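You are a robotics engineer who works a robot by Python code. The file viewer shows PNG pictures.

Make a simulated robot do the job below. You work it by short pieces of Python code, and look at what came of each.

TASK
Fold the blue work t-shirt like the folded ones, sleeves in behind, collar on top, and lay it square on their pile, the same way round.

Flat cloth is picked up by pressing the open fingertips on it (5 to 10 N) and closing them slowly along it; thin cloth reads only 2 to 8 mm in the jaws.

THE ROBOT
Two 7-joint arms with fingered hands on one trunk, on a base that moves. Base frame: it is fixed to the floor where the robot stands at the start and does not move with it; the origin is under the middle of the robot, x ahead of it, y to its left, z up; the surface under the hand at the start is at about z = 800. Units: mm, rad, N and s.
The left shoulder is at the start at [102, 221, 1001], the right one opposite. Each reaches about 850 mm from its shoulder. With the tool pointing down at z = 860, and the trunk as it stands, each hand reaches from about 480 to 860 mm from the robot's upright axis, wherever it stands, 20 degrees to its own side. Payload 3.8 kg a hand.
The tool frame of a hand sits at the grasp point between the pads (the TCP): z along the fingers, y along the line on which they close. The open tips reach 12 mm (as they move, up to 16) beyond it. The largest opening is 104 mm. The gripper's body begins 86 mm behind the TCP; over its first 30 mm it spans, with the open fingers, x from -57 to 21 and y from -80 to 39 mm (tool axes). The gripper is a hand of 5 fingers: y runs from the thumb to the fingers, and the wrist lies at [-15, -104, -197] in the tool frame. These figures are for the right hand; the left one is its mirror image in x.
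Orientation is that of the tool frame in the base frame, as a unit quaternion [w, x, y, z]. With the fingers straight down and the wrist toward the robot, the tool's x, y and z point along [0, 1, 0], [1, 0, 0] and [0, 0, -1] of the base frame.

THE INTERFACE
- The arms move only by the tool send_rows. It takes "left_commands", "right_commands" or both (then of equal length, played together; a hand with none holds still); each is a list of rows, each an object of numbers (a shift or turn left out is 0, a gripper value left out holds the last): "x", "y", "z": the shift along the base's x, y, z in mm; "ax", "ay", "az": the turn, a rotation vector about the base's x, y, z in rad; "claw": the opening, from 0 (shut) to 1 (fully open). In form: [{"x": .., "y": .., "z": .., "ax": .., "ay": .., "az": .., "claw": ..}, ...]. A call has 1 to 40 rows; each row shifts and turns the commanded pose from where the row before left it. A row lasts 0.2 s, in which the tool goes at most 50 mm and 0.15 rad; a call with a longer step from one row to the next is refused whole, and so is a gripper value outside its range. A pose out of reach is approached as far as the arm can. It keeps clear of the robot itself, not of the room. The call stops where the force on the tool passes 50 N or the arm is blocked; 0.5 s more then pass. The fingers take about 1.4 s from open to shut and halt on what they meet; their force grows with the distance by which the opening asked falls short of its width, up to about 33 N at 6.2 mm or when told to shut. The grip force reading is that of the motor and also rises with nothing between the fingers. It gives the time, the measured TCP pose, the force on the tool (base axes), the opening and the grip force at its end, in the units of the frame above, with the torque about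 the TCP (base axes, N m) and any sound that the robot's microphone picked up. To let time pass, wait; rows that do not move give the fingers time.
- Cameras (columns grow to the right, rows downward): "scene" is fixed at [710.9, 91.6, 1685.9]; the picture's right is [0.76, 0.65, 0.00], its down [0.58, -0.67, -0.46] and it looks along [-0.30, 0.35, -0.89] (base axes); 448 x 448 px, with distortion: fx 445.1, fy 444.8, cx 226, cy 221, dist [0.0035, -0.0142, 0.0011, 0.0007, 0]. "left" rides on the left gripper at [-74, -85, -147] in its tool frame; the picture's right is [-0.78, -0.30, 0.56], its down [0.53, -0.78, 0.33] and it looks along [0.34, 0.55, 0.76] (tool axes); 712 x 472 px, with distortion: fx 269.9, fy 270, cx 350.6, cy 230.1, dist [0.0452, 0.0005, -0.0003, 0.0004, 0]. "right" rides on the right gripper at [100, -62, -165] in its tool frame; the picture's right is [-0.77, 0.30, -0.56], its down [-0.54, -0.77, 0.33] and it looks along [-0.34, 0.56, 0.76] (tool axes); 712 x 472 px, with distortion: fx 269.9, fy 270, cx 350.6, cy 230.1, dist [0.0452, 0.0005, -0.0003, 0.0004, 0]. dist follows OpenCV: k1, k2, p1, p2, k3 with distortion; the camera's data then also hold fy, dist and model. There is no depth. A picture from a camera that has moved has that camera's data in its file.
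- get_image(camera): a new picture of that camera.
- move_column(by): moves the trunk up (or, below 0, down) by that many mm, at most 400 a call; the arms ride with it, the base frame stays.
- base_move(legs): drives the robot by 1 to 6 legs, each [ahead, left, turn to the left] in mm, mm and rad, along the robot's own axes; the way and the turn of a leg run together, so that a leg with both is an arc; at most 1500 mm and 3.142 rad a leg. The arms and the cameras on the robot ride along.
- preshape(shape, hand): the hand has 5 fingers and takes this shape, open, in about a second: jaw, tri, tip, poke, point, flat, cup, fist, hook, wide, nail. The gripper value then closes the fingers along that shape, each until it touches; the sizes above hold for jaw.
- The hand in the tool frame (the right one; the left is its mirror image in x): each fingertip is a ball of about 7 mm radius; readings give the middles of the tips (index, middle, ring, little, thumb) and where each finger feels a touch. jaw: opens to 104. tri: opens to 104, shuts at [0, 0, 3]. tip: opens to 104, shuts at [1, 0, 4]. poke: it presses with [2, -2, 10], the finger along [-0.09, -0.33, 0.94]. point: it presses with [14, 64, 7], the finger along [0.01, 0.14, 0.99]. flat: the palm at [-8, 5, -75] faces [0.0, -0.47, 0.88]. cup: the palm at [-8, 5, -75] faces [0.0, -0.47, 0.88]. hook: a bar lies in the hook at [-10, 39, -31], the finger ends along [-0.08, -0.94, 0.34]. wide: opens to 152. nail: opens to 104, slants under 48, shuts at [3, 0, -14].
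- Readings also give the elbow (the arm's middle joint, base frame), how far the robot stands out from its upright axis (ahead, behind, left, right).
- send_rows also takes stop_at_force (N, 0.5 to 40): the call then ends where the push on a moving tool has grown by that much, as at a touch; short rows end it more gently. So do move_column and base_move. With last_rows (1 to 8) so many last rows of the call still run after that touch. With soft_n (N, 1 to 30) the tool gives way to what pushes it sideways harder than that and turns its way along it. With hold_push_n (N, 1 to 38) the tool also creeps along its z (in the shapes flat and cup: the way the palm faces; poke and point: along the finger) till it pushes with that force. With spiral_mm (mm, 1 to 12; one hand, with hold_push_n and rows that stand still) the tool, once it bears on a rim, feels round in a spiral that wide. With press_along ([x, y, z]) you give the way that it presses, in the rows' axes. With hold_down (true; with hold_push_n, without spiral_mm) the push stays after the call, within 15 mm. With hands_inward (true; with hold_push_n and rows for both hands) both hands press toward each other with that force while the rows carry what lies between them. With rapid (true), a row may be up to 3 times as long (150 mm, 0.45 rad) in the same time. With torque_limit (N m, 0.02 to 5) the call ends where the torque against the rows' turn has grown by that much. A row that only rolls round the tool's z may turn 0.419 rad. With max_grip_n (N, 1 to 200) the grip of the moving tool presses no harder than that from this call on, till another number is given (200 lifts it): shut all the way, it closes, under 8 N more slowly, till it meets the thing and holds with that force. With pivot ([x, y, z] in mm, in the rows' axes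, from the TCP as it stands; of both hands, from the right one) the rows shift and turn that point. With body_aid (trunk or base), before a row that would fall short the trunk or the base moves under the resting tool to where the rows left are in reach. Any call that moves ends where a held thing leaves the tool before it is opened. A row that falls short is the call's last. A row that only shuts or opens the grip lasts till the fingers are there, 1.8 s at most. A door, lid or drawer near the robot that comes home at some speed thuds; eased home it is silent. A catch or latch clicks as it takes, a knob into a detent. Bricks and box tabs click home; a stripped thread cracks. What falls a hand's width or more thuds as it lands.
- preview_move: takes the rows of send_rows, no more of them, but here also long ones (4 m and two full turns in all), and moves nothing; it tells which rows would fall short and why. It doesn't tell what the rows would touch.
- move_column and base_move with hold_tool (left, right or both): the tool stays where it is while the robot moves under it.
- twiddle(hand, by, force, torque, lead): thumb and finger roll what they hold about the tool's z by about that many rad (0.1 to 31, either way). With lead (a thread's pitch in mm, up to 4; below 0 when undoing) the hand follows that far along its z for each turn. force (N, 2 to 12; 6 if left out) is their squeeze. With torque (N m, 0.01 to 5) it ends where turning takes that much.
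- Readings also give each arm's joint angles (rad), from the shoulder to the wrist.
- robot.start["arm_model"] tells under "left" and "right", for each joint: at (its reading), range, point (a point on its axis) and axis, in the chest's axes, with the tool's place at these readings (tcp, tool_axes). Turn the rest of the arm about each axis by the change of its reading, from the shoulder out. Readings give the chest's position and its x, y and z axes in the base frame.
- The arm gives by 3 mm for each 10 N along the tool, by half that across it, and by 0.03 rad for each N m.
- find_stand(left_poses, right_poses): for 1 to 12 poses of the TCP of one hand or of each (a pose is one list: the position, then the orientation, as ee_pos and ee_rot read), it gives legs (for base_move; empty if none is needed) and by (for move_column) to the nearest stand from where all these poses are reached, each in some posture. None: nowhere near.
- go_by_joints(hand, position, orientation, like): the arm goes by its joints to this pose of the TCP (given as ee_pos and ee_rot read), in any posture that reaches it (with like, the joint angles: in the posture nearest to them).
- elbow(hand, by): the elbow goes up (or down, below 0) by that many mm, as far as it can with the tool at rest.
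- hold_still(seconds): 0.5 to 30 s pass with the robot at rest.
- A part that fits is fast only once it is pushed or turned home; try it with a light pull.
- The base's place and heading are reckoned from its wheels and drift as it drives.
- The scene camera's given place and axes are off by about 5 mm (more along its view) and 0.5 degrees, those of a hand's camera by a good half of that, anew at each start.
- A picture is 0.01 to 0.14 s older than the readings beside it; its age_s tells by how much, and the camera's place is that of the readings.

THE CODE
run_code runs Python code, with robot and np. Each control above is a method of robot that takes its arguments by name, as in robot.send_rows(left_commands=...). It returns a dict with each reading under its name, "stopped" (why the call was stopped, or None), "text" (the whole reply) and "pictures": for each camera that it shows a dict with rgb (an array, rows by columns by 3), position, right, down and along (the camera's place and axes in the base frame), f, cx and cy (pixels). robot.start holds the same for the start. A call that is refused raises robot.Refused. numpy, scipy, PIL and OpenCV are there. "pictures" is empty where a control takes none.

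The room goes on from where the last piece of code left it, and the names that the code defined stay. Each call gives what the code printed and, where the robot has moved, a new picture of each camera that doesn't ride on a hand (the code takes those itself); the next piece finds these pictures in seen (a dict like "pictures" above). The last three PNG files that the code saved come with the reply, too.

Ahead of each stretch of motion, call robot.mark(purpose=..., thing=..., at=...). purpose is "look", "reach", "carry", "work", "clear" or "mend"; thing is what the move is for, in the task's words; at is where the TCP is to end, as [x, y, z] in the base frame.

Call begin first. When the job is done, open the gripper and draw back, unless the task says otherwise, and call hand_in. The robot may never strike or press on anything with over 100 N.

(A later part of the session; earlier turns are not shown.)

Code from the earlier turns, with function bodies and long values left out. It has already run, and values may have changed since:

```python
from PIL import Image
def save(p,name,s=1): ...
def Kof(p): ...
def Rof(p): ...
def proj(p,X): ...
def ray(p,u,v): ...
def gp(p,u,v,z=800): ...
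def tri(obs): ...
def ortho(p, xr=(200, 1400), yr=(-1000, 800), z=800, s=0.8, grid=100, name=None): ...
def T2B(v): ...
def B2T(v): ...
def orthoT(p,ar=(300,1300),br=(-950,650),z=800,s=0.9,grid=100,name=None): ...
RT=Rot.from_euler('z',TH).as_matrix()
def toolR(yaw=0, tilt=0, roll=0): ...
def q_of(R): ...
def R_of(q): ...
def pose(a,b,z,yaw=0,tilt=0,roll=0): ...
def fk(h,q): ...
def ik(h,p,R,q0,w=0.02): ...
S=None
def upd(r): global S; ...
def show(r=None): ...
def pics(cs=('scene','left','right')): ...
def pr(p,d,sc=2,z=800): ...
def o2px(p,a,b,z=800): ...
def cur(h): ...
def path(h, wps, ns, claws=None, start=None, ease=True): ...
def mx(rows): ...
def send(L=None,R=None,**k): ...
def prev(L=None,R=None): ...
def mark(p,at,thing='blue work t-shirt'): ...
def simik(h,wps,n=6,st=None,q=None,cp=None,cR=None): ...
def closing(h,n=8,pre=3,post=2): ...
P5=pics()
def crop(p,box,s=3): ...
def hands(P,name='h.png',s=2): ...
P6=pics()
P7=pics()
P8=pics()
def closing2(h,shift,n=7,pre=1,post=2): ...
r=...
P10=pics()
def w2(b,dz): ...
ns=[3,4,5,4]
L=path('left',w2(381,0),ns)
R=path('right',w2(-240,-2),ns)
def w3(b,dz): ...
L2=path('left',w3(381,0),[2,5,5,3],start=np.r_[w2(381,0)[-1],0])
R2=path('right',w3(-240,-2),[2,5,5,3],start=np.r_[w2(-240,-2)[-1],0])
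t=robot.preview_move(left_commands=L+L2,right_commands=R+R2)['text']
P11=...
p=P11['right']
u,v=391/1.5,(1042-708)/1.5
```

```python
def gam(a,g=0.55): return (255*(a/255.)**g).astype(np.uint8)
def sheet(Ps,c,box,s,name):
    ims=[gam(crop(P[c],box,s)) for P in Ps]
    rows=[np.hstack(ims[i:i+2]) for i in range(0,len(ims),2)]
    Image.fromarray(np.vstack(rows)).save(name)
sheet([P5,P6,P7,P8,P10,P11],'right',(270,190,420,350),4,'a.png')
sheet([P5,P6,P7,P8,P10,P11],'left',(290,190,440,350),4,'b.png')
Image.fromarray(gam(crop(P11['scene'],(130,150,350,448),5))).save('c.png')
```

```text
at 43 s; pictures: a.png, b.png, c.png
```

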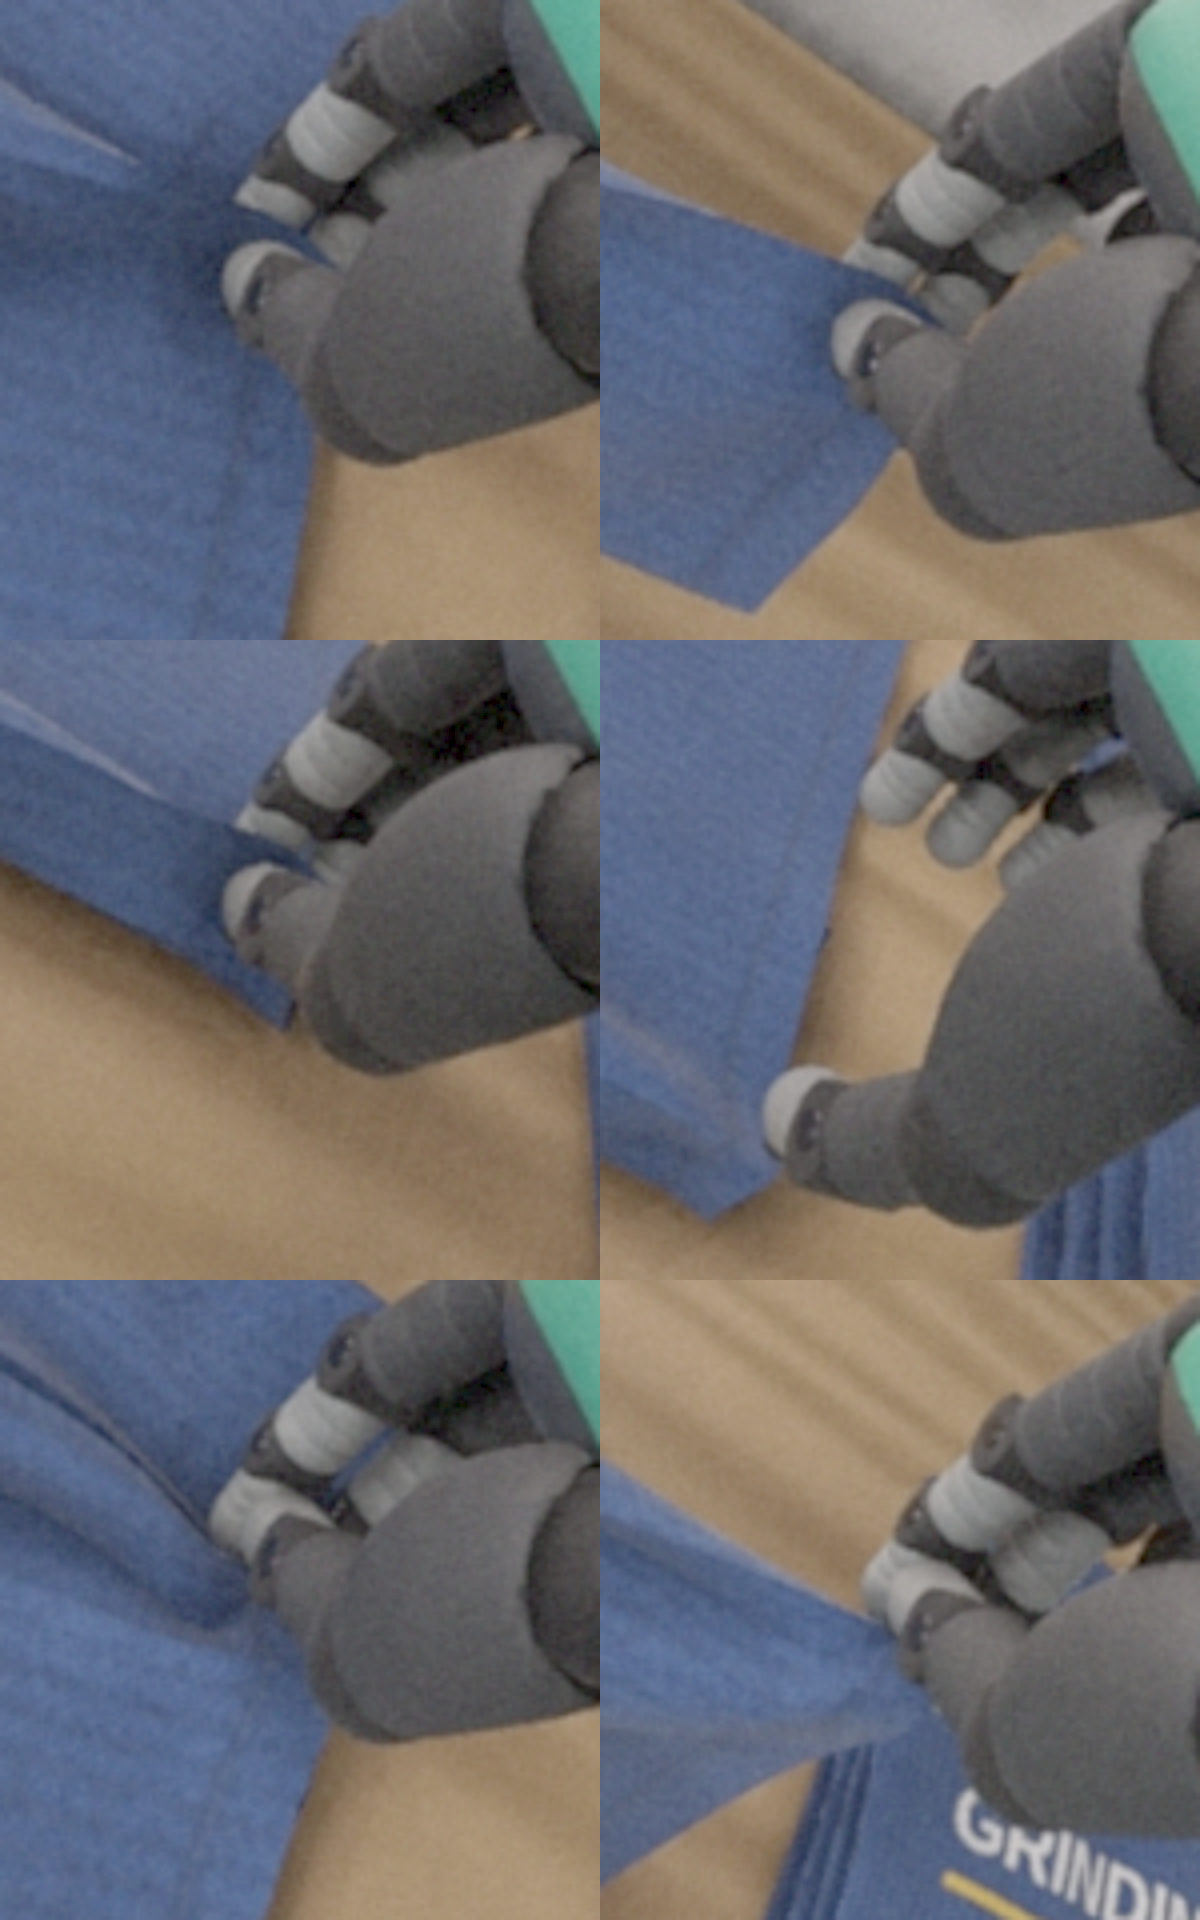

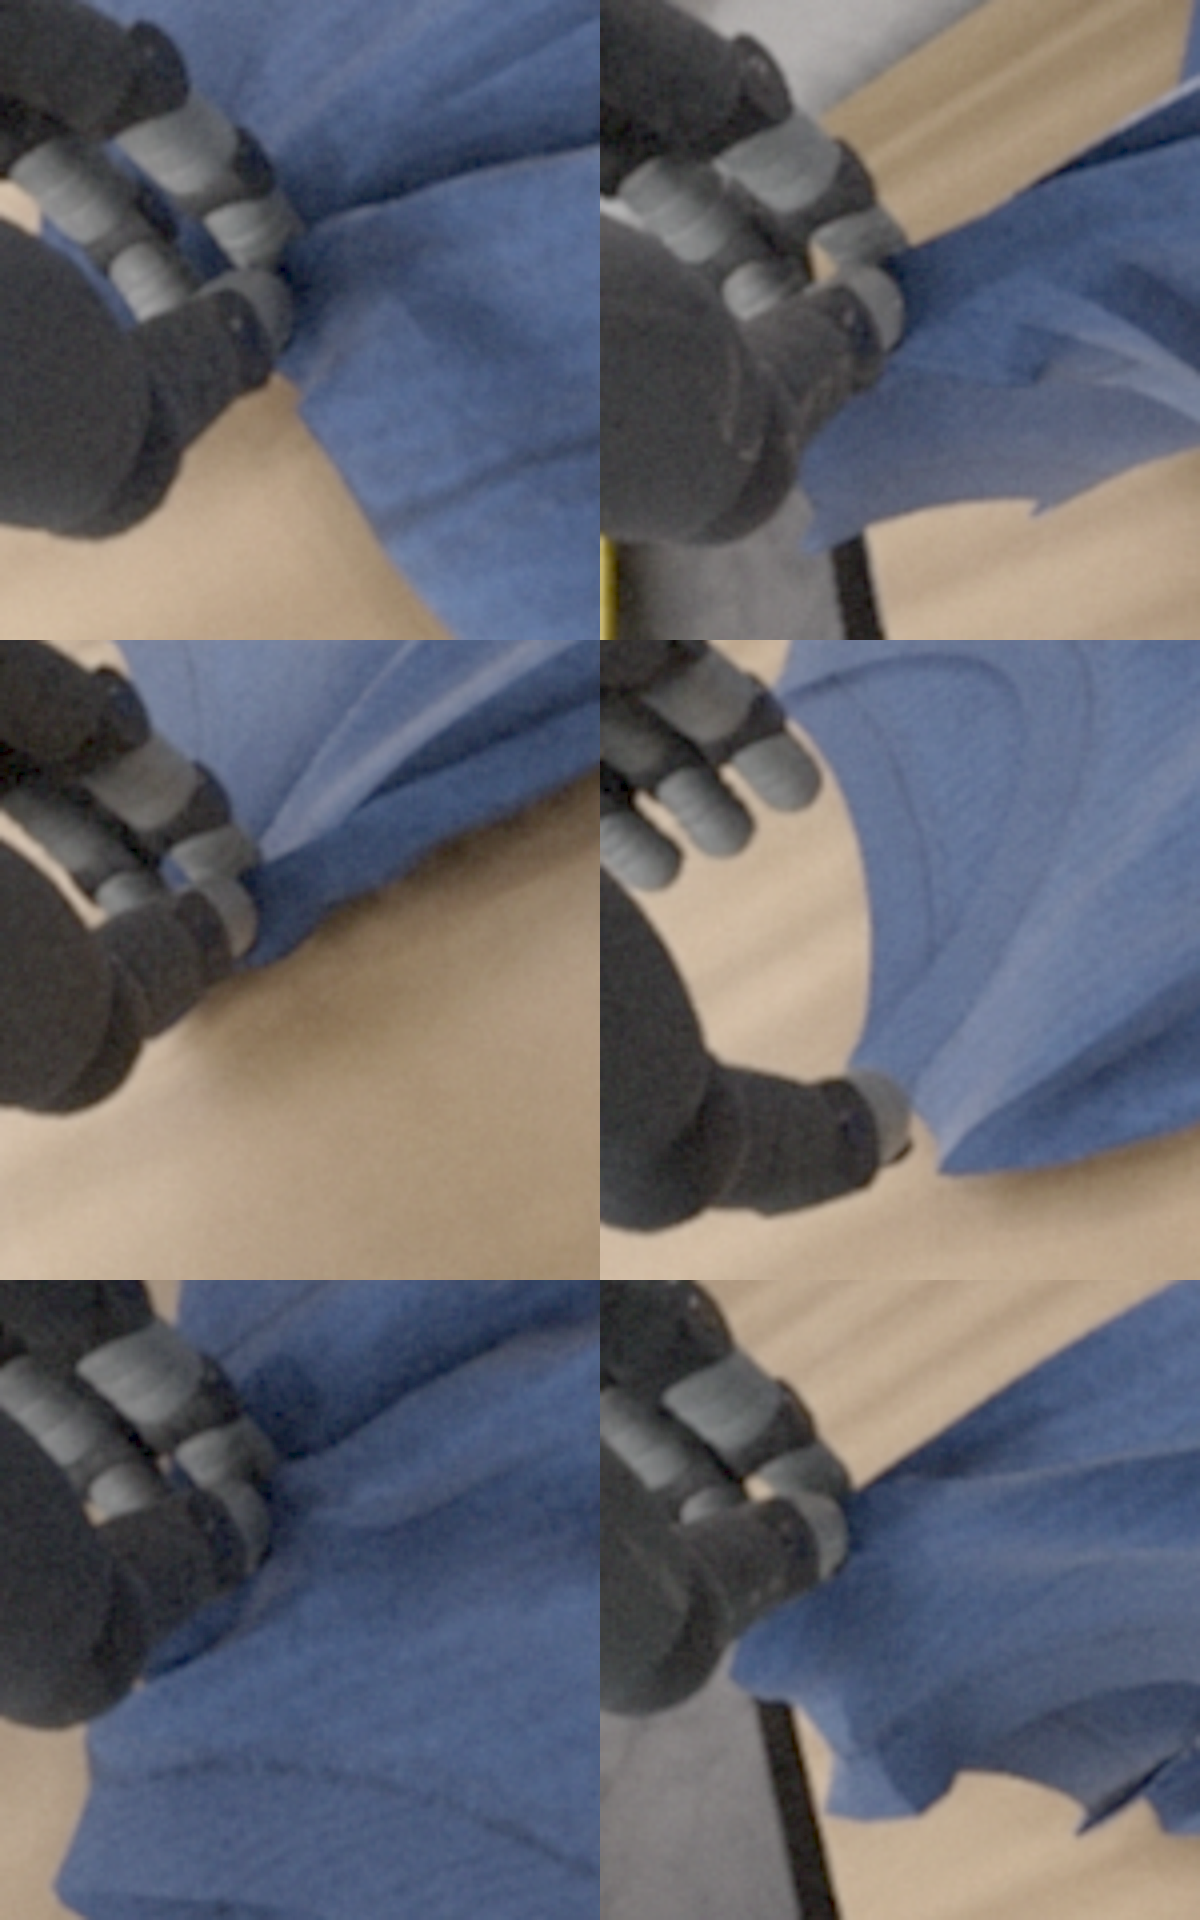

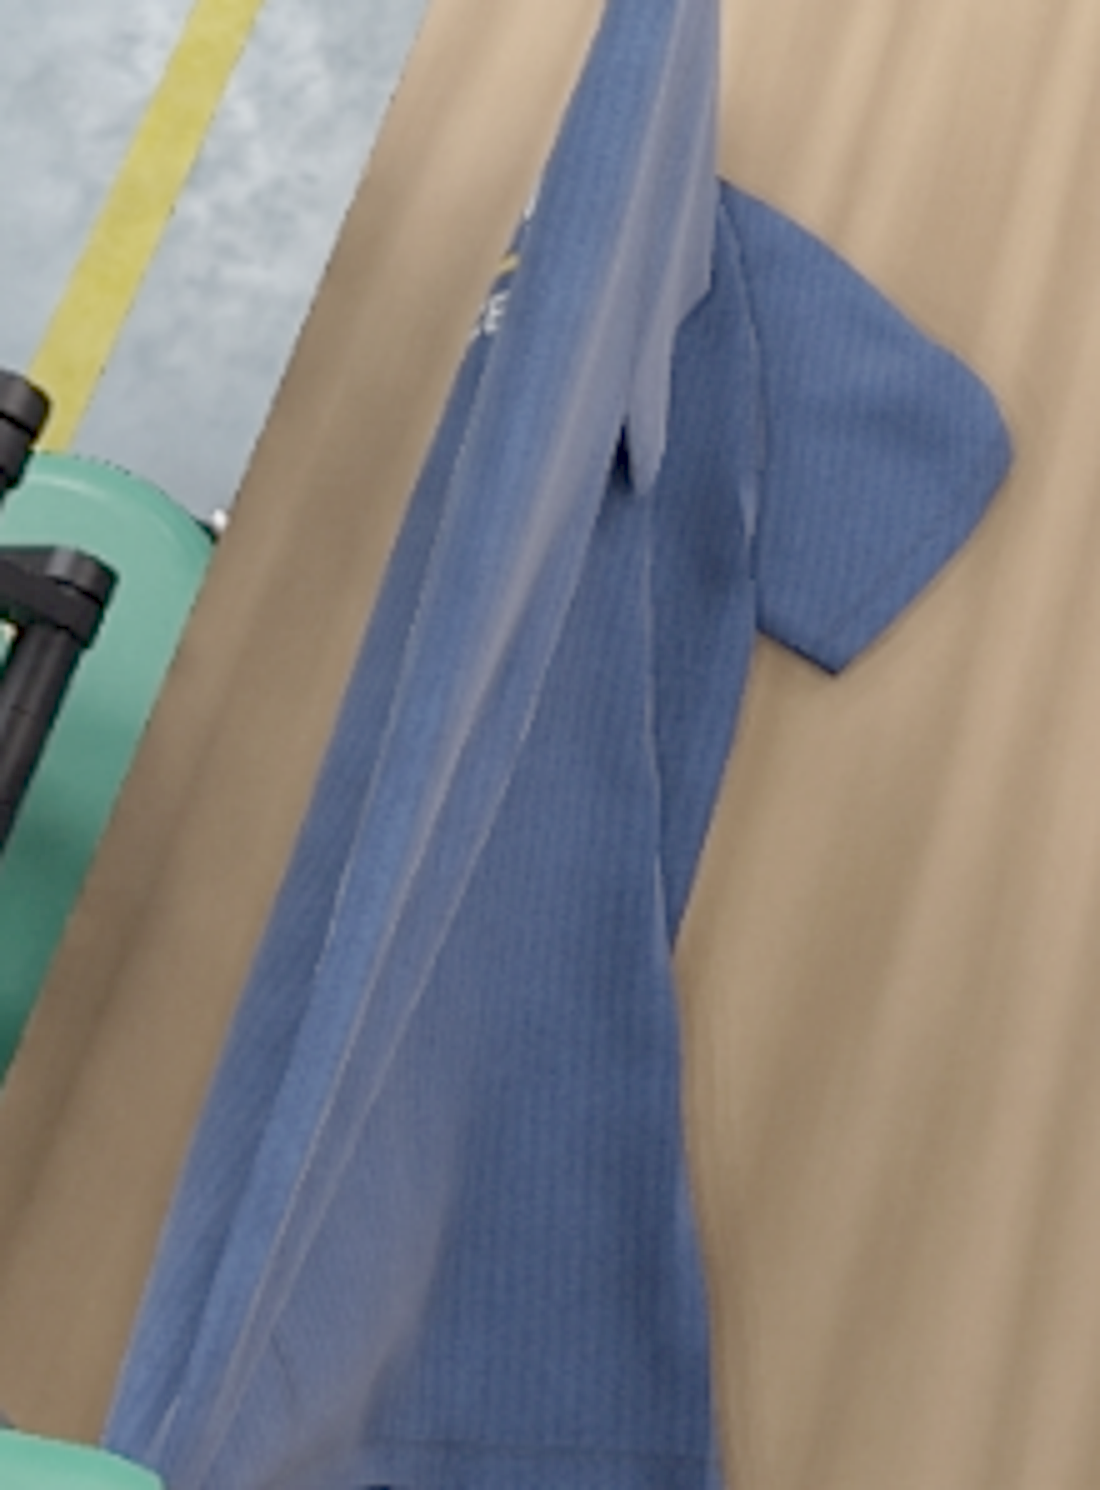

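```python
mark('mend',[850,-238,812])
L=path('left',[[692,380,1042,0,6],[797,380,960,0,3],[838,379,870,0,0],[847,379,825,0,0]],[3,4,3,3])
R=path('right',[[694,-239,1040,0,8],[802,-239,958,0,10],[846,-238,868,0,6],[850,-238,813,0,0]],[3,4,3,3])
prev(L,R)
send(L,R)
P12=pics();hands(P12)
orthoT(P12['scene'],ar=(450,1100),br=(-300,550),s=1.4,grid=50,name='a.png')
```

```text
[(np.float64(41.2), np.float64(0.025)), (np.float64(41.6), np.float64(0.038))] every row is in reach
left fingertips at the last pose, as now bent (base frame): [[642.0, 683.0, 819.0], [632.0, 697.0, 821.0], [619.0, 709.0, 824.0], [614.0, 724.0, 837.0], [631.0, 680.0, 826.0]]
right fingertips at the last pose, as now bent (base frame): [[884.0, 129.0, 807.0], [880.0, 109.0, 813.0], [888.0, 95.0, 813.0], [897.0, 81.0, 825.0], [882.0, 125.0, 816.0]]
t 46.5 stopped None
left T [847.5 378.5 825.1] yaw,tilt,roll [-0.1 -0.1 -0.1] F [0.4 0.1 0.4] w 0.0 g 33.0 q [-0.82  2.43  0.66  1.4   1.64 -0.56  0.71] elb [ 455.  487. 1153.]
right T [ 850.3 -238.   811.3] yaw,tilt,roll [ 0.1  0.1 -0.1] F [-0.2  0.7  0.4] w 1.7 g 33.1 q [-0.83  2.4   0.59  1.35  1.74 -0.49  0.58] elb [ 453. -316. 1147.]
base [159.4  90.    0. ] 0.4 chest [ 202.   88. 1071.] [ 0.889  0.386 -0.244] [-150.0, 306.0] [740.0, 340.0, 470.0, 480.0]
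at 46 s; pictures: scene, h.png, a.png
```

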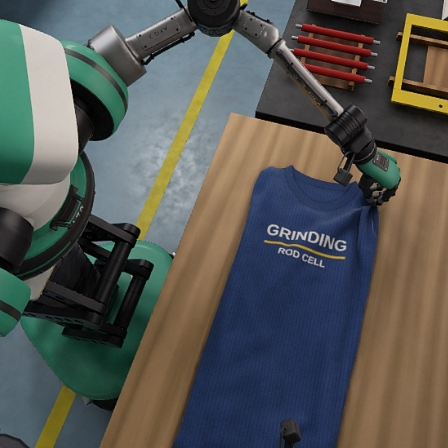

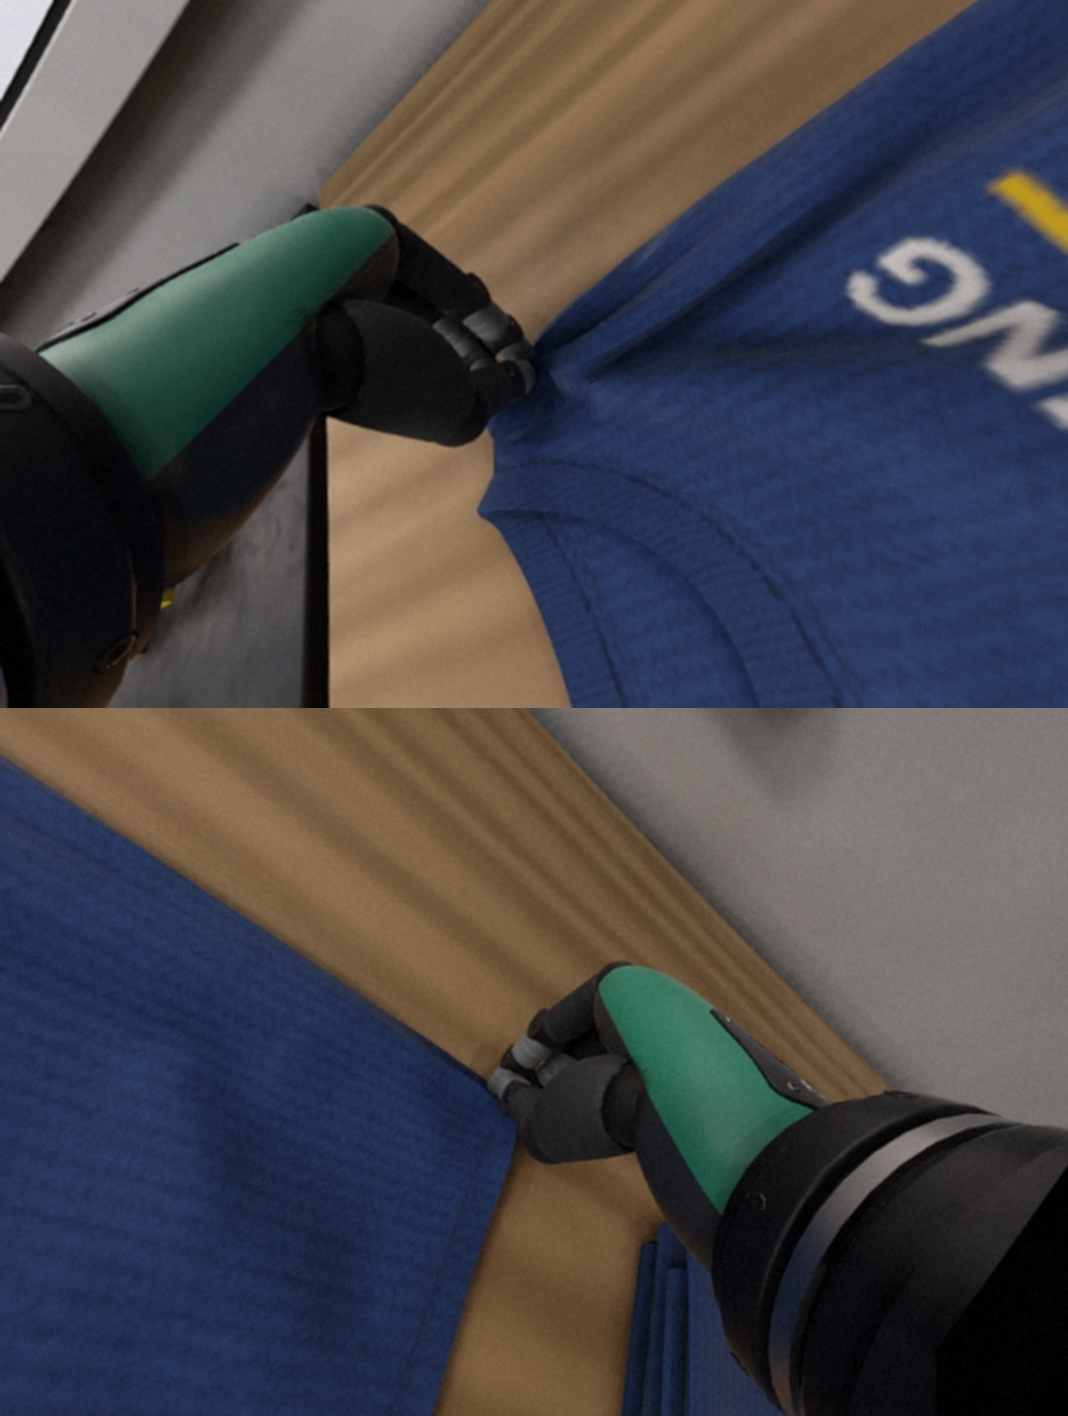

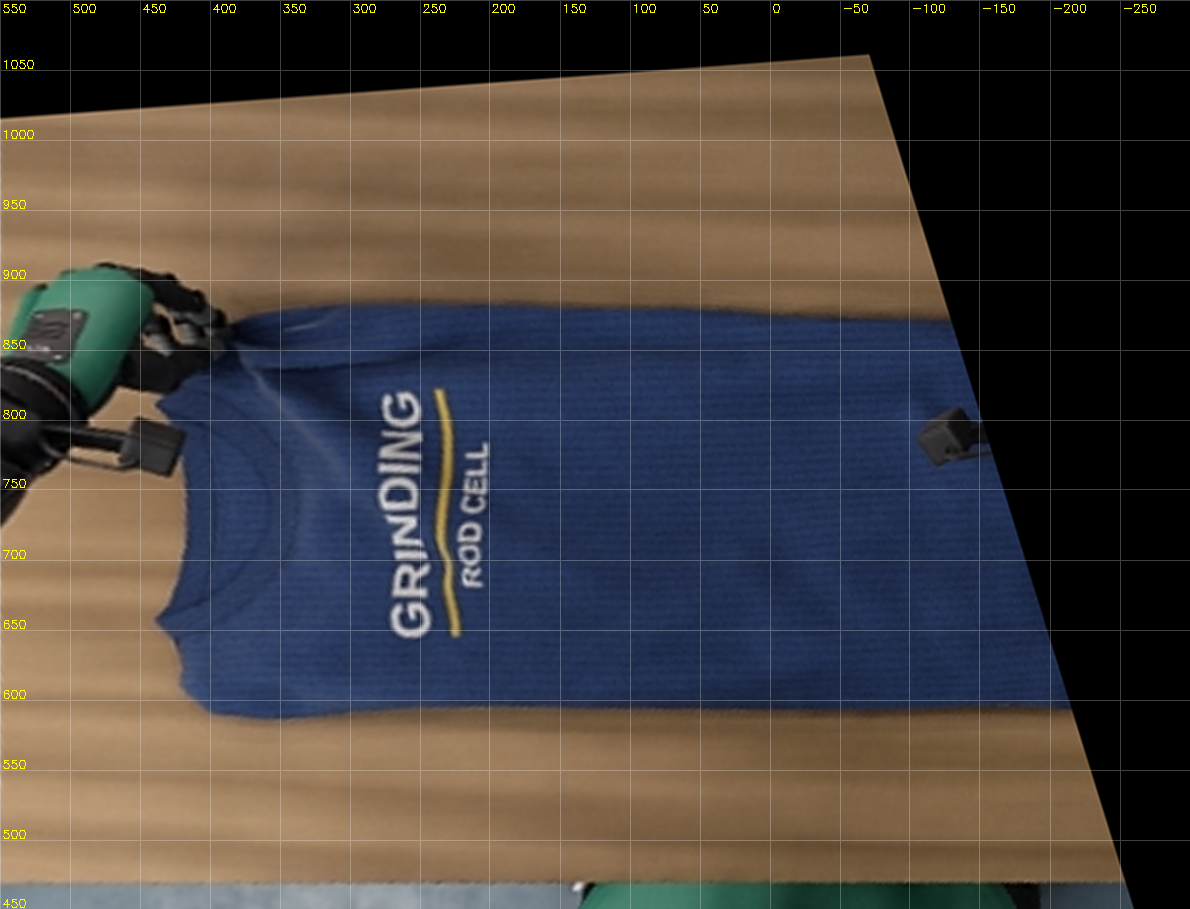

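```python
Image.fromarray(gam(crop(P12['scene'],(160,140,420,448),4),0.7)).save('a.png')
save(P12['left'],'l.png',2);save(P12['right'],'r.png',2)
def yellow(p):
    a=p['rgb'].astype(int);m=(a[...,0]>120)&(a[...,1]>95)&(a[...,0]-a[...,2]>70)&(a[...,1]-a[...,2]>65)
    return m
print(tri([(P12['scene'],345.5,257.5),(P12['left'],998/1.5,180/1.5)])[0]@RT)
```

```text
[819.08176131 224.63786256 825.47839731]
at 46 s; pictures: a.png, l.png, r.png
```

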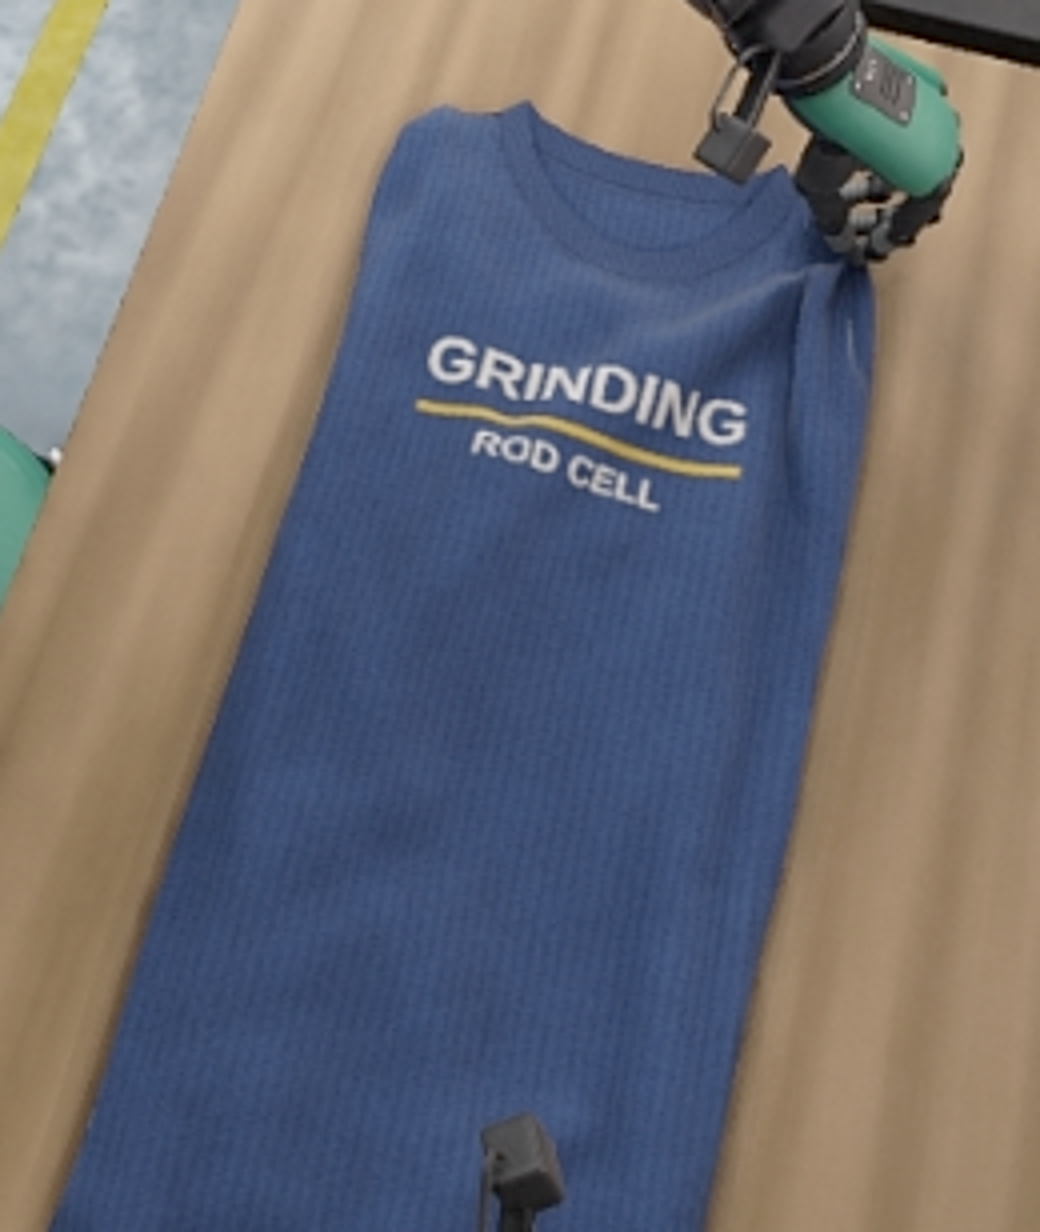

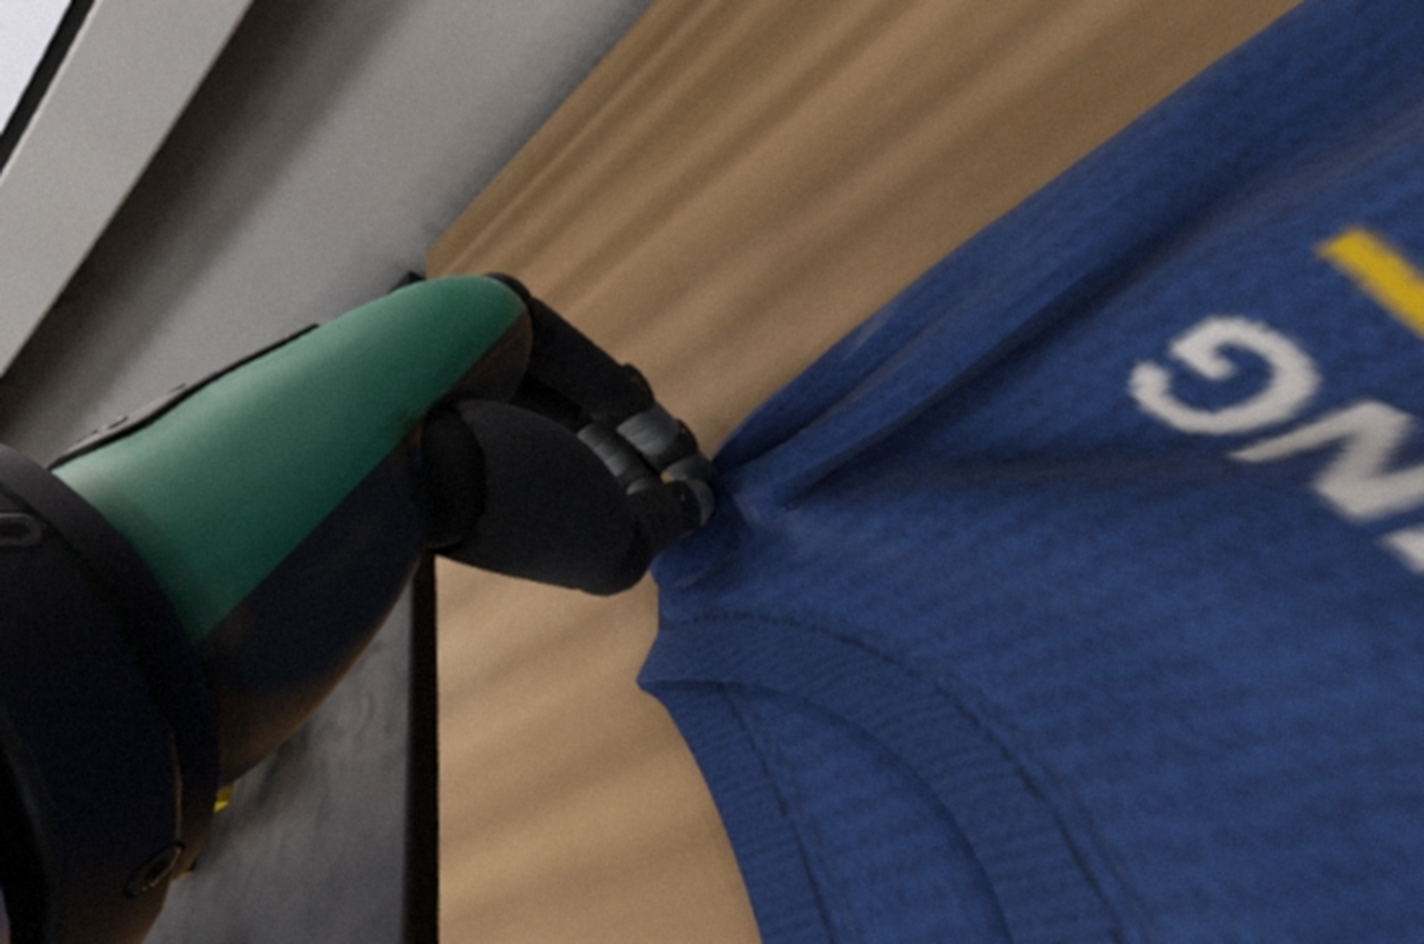

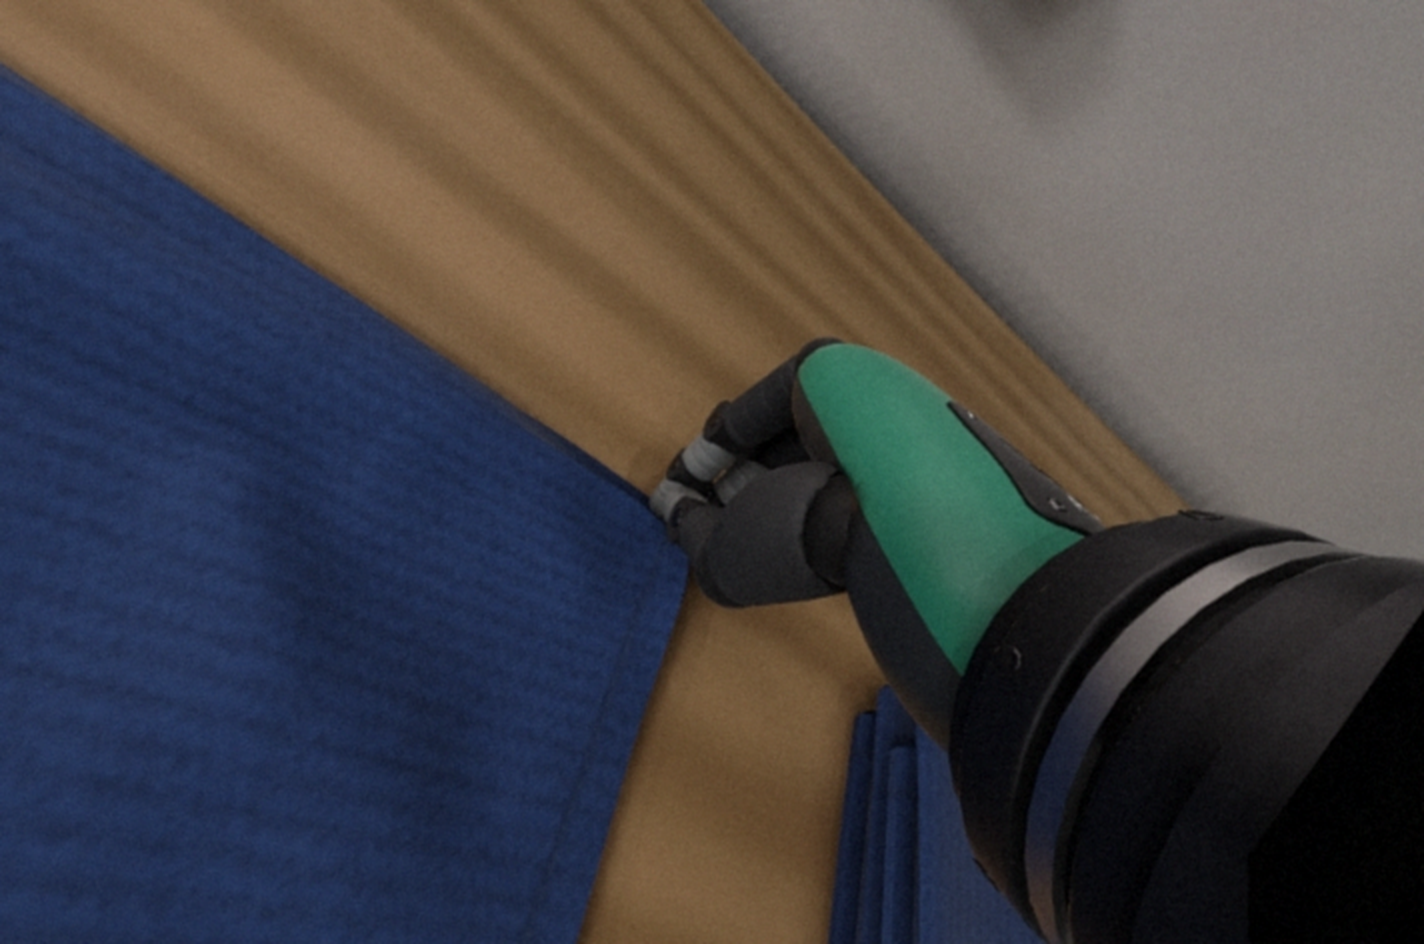

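```python
mark('mend',[848,380,824])
def w4(b,dz,e): return [[836,b,872+dz],[795,b,960+dz,0,3],[692,b,1040+dz,0,6],[602,b,1054+dz,0,6],[600,b,1030+dz,0,5],[690,b,930+dz,0,0],[785,b,852+dz,0,-7],[e,b,824+dz,0,-12]]
ns=[2,3,4,4,2,5,5,4]
L=path('left',w4(381,0,847),ns);R=path('right',w4(-240,-3,852),ns)
t=robot.preview_move(left_commands=L,right_commands=R)['text'];print(t,mx(L),mx(R))
if t.startswith('every'):
    send(L,R)
    P13=pics();hands(P13)
    orthoT(P13['scene'],ar=(450,1100),br=(-300,550),s=1.4,grid=50,name='a.png')
    Image.fromarray(gam(crop(P13['scene'],(160,140,420,448),4),0.7)).save('b.png')
```

```text
every row is in reach
left fingertips at the last pose, as now bent (base frame): [[639.0, 684.0, 815.0], [629.0, 698.0, 818.0], [617.0, 711.0, 822.0], [614.0, 727.0, 835.0], [629.0, 682.0, 824.0]]
right fingertips at the last pose, as now bent (base frame): [[886.0, 127.0, 814.0], [882.0, 108.0, 822.0], [891.0, 94.0, 821.0], [901.0, 81.0, 833.0], [885.0, 124.0, 824.0]] (np.float64(37.5), np.float64(0.027)) (np.float64(37.5), np.float64(0.027))
t 52.7 stopped None
left T [846.3 380.6 823.3] yaw,tilt,roll [  0.2 -11.9   0. ] F [-0.4  0.1  0.9] w 0.0 g 32.7 q [-0.95  2.52  0.78  1.15  1.93 -0.81  0.4 ] elb [ 478.  464. 1136.]
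right T [ 852.  -240.   821.4] yaw,tilt,roll [ -0.1 -12.3   0.1] F [-0.1  0.7 -0.3] w 1.7 g 33.6 q [-0.96  2.5   0.74  1.06  2.04 -0.81  0.25] elb [ 478. -292. 1131.]
base [159.4  90.    0. ] 0.4 chest [ 201.   88. 1072.] [ 0.89   0.387 -0.242] [-150.0, 306.0] [750.0, 340.0, 450.0, 450.0]
at 53 s; pictures: scene, h.png, a.png, b.png
```

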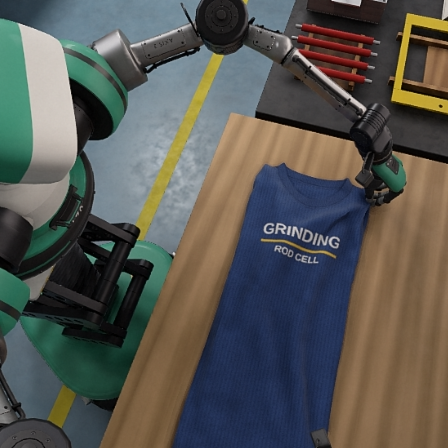

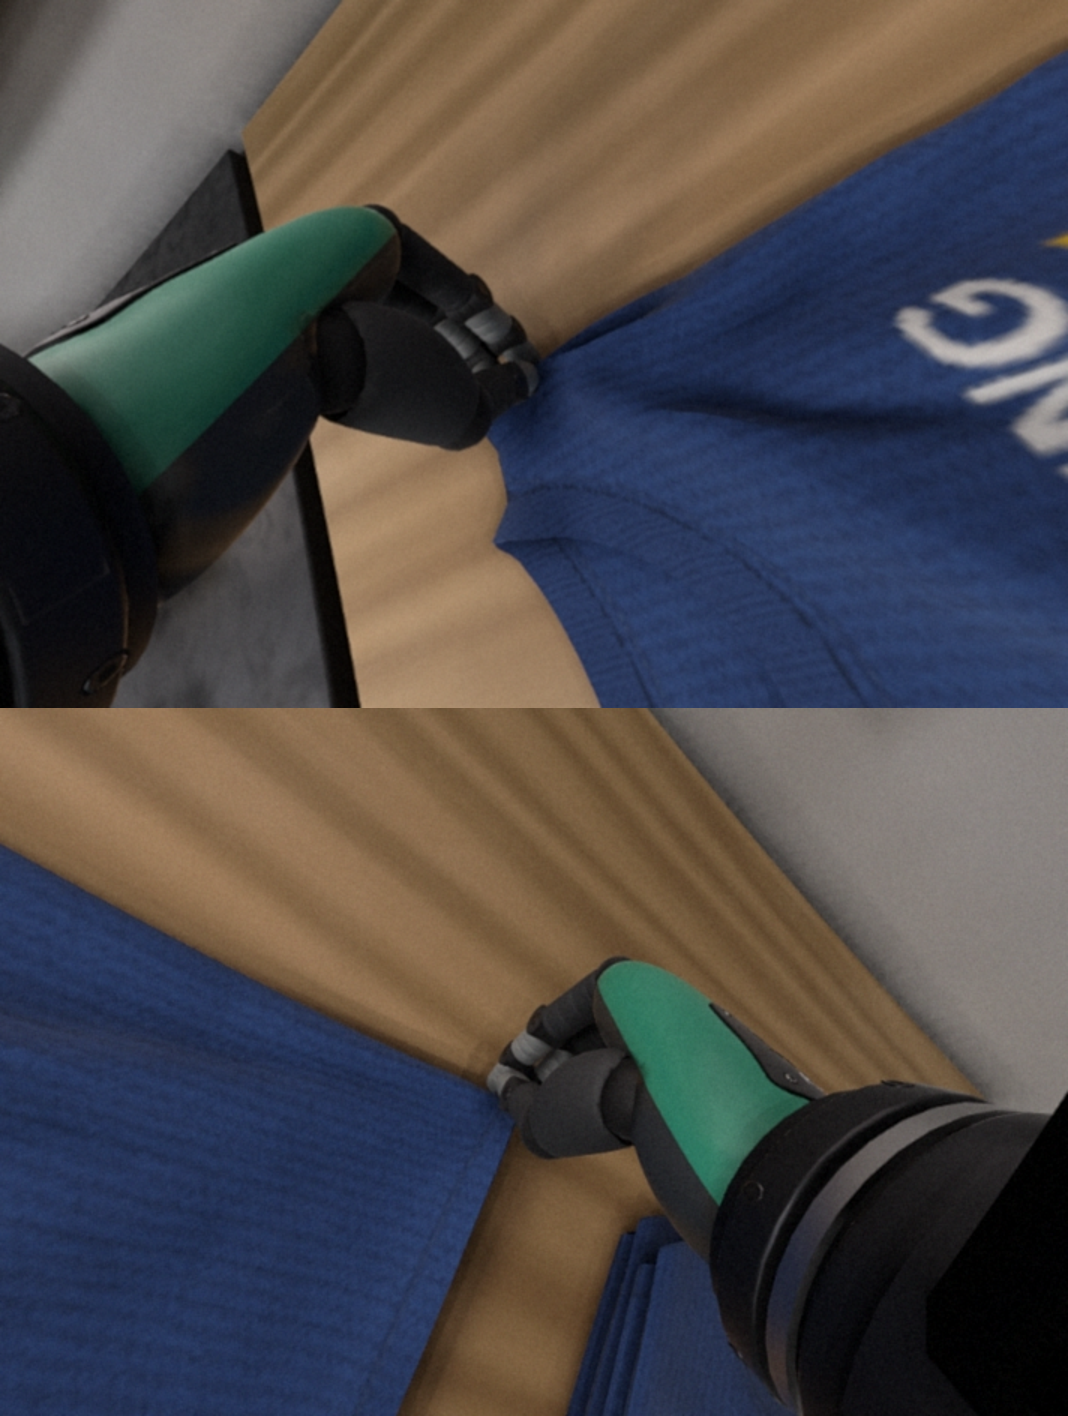

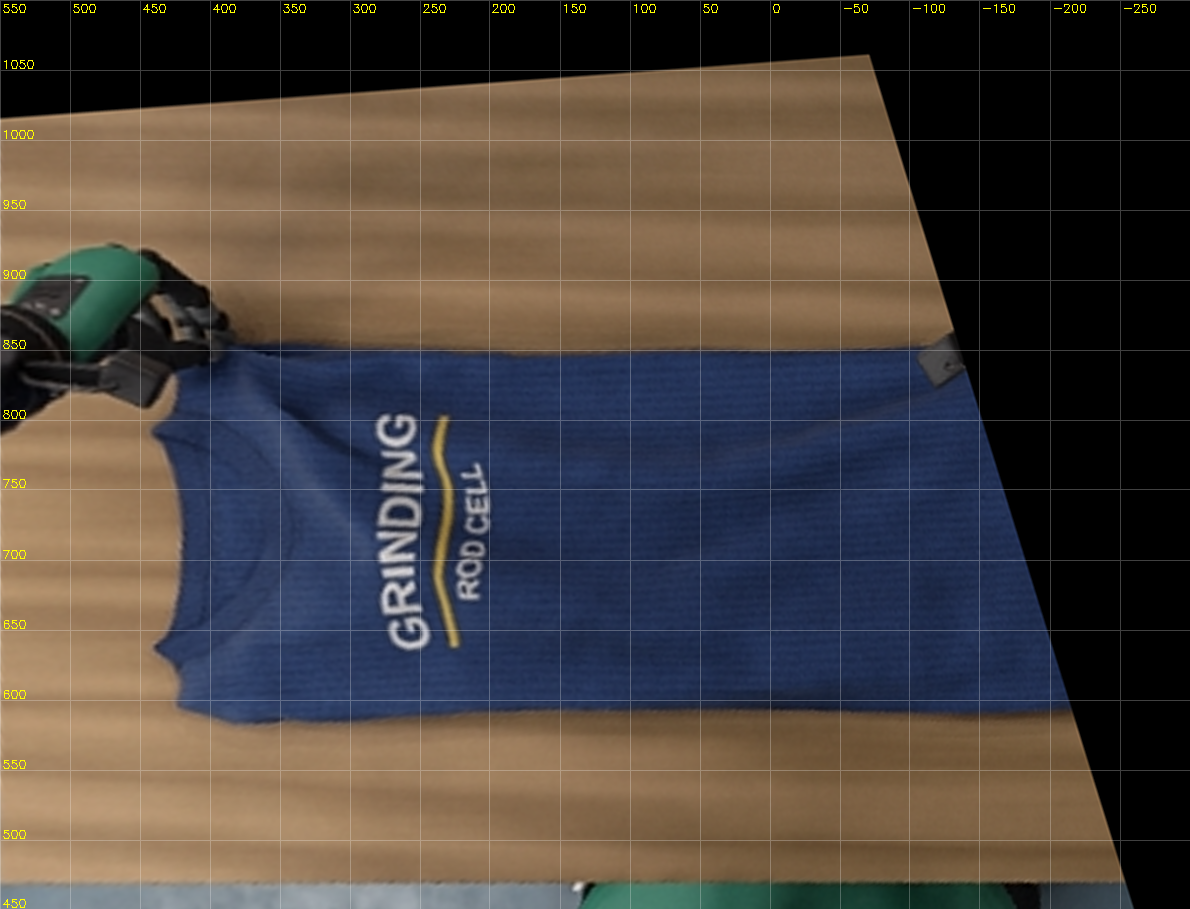

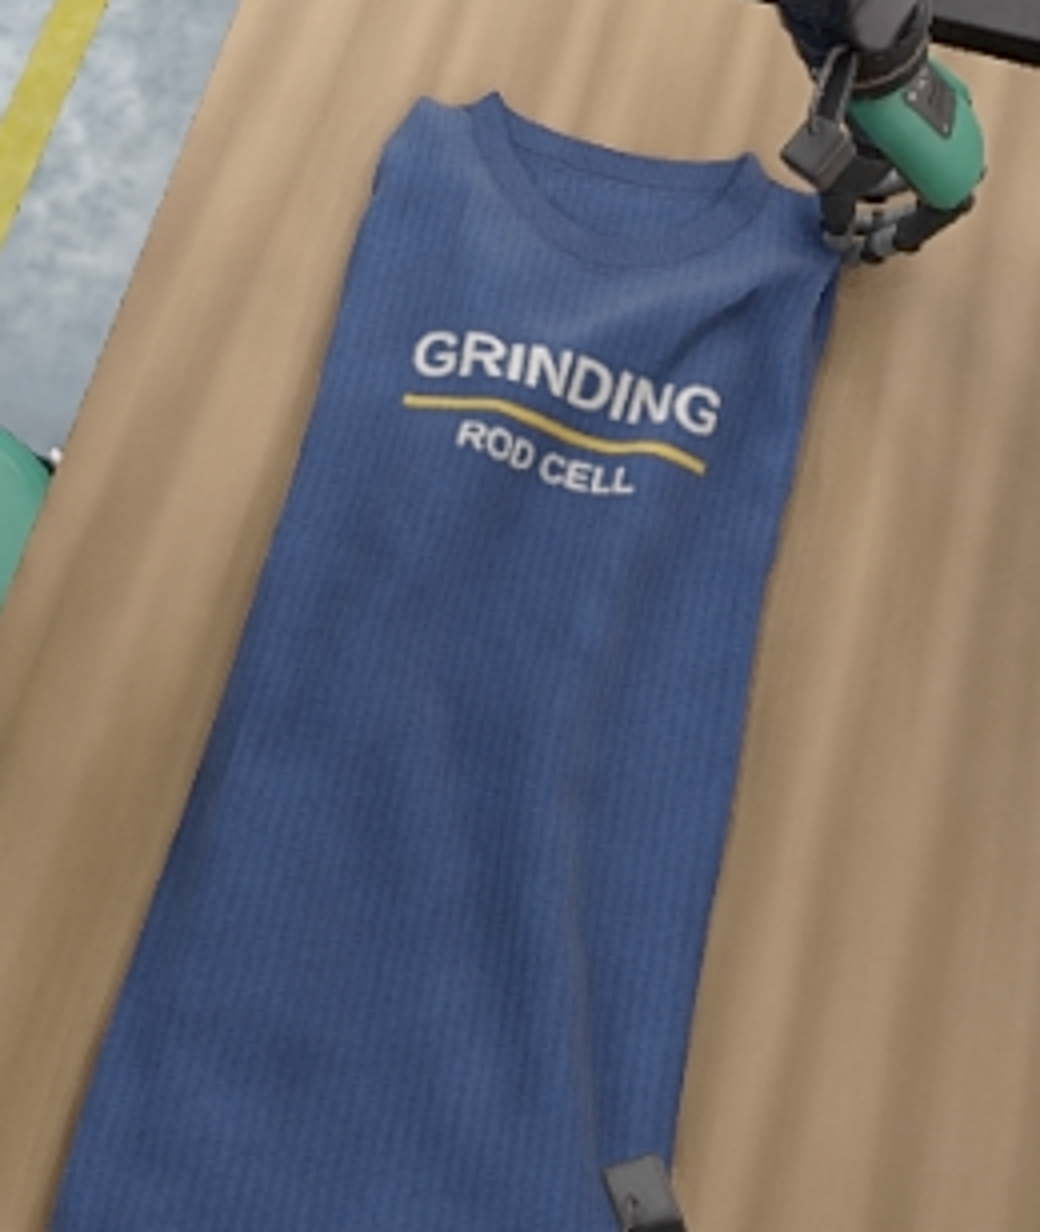

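```python
mark('work',[868,381,819])
L=path('left',[[868,382,819,0,-5]],[4]);R=path('right',[[871,-241,817,0,-5]],[4])
prev(L,R);send(L,R)
P14=pics();hands(P14)
orthoT(P14['scene'],ar=(450,1100),br=(-300,550),s=1.4,grid=50,name='a.png')
Image.fromarray(gam(crop(P14['scene'],(160,140,420,448),4),0.7)).save('b.png')
```

```text
[(np.float64(7.8), np.float64(0.043)), (np.float64(6.9), np.float64(0.045))] every row is in reach
left fingertips at the last pose, as now bent (base frame): [[660.0, 695.0, 812.0], [649.0, 709.0, 814.0], [636.0, 720.0, 818.0], [632.0, 736.0, 831.0], [648.0, 692.0, 820.0]]
right fingertips at the last pose, as now bent (base frame): [[904.0, 134.0, 812.0], [900.0, 115.0, 818.0], [909.0, 100.0, 818.0], [918.0, 87.0, 829.0], [902.0, 130.0, 821.0]]
t 54.7 stopped None
left T [868.  383.1 819.6] yaw,tilt,roll [ 0.1 -4.9  0.1] F [-0.5  0.1  1.1] w 0.0 g 33.0 q [-0.95  2.51  0.75  1.17  1.85 -0.67  0.47] elb [ 477.  466. 1134.]
right T [ 871.6 -239.7  818. ] yaw,tilt,roll [ 0.2 -4.6 -0. ] F [0.3 0.6 0. ] w 1.7 g 33.1 q [-0.95  2.48  0.72  1.11  1.96 -0.64  0.32] elb [ 475. -296. 1130.]
base [159.4  90.    0. ] 0.4 chest [ 201.   88. 1072.] [ 0.89   0.387 -0.242] [-150.0, 306.0] [760.0, 340.0, 450.0, 460.0]
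at 55 s; pictures: scene, h.png, a.png, b.png
```

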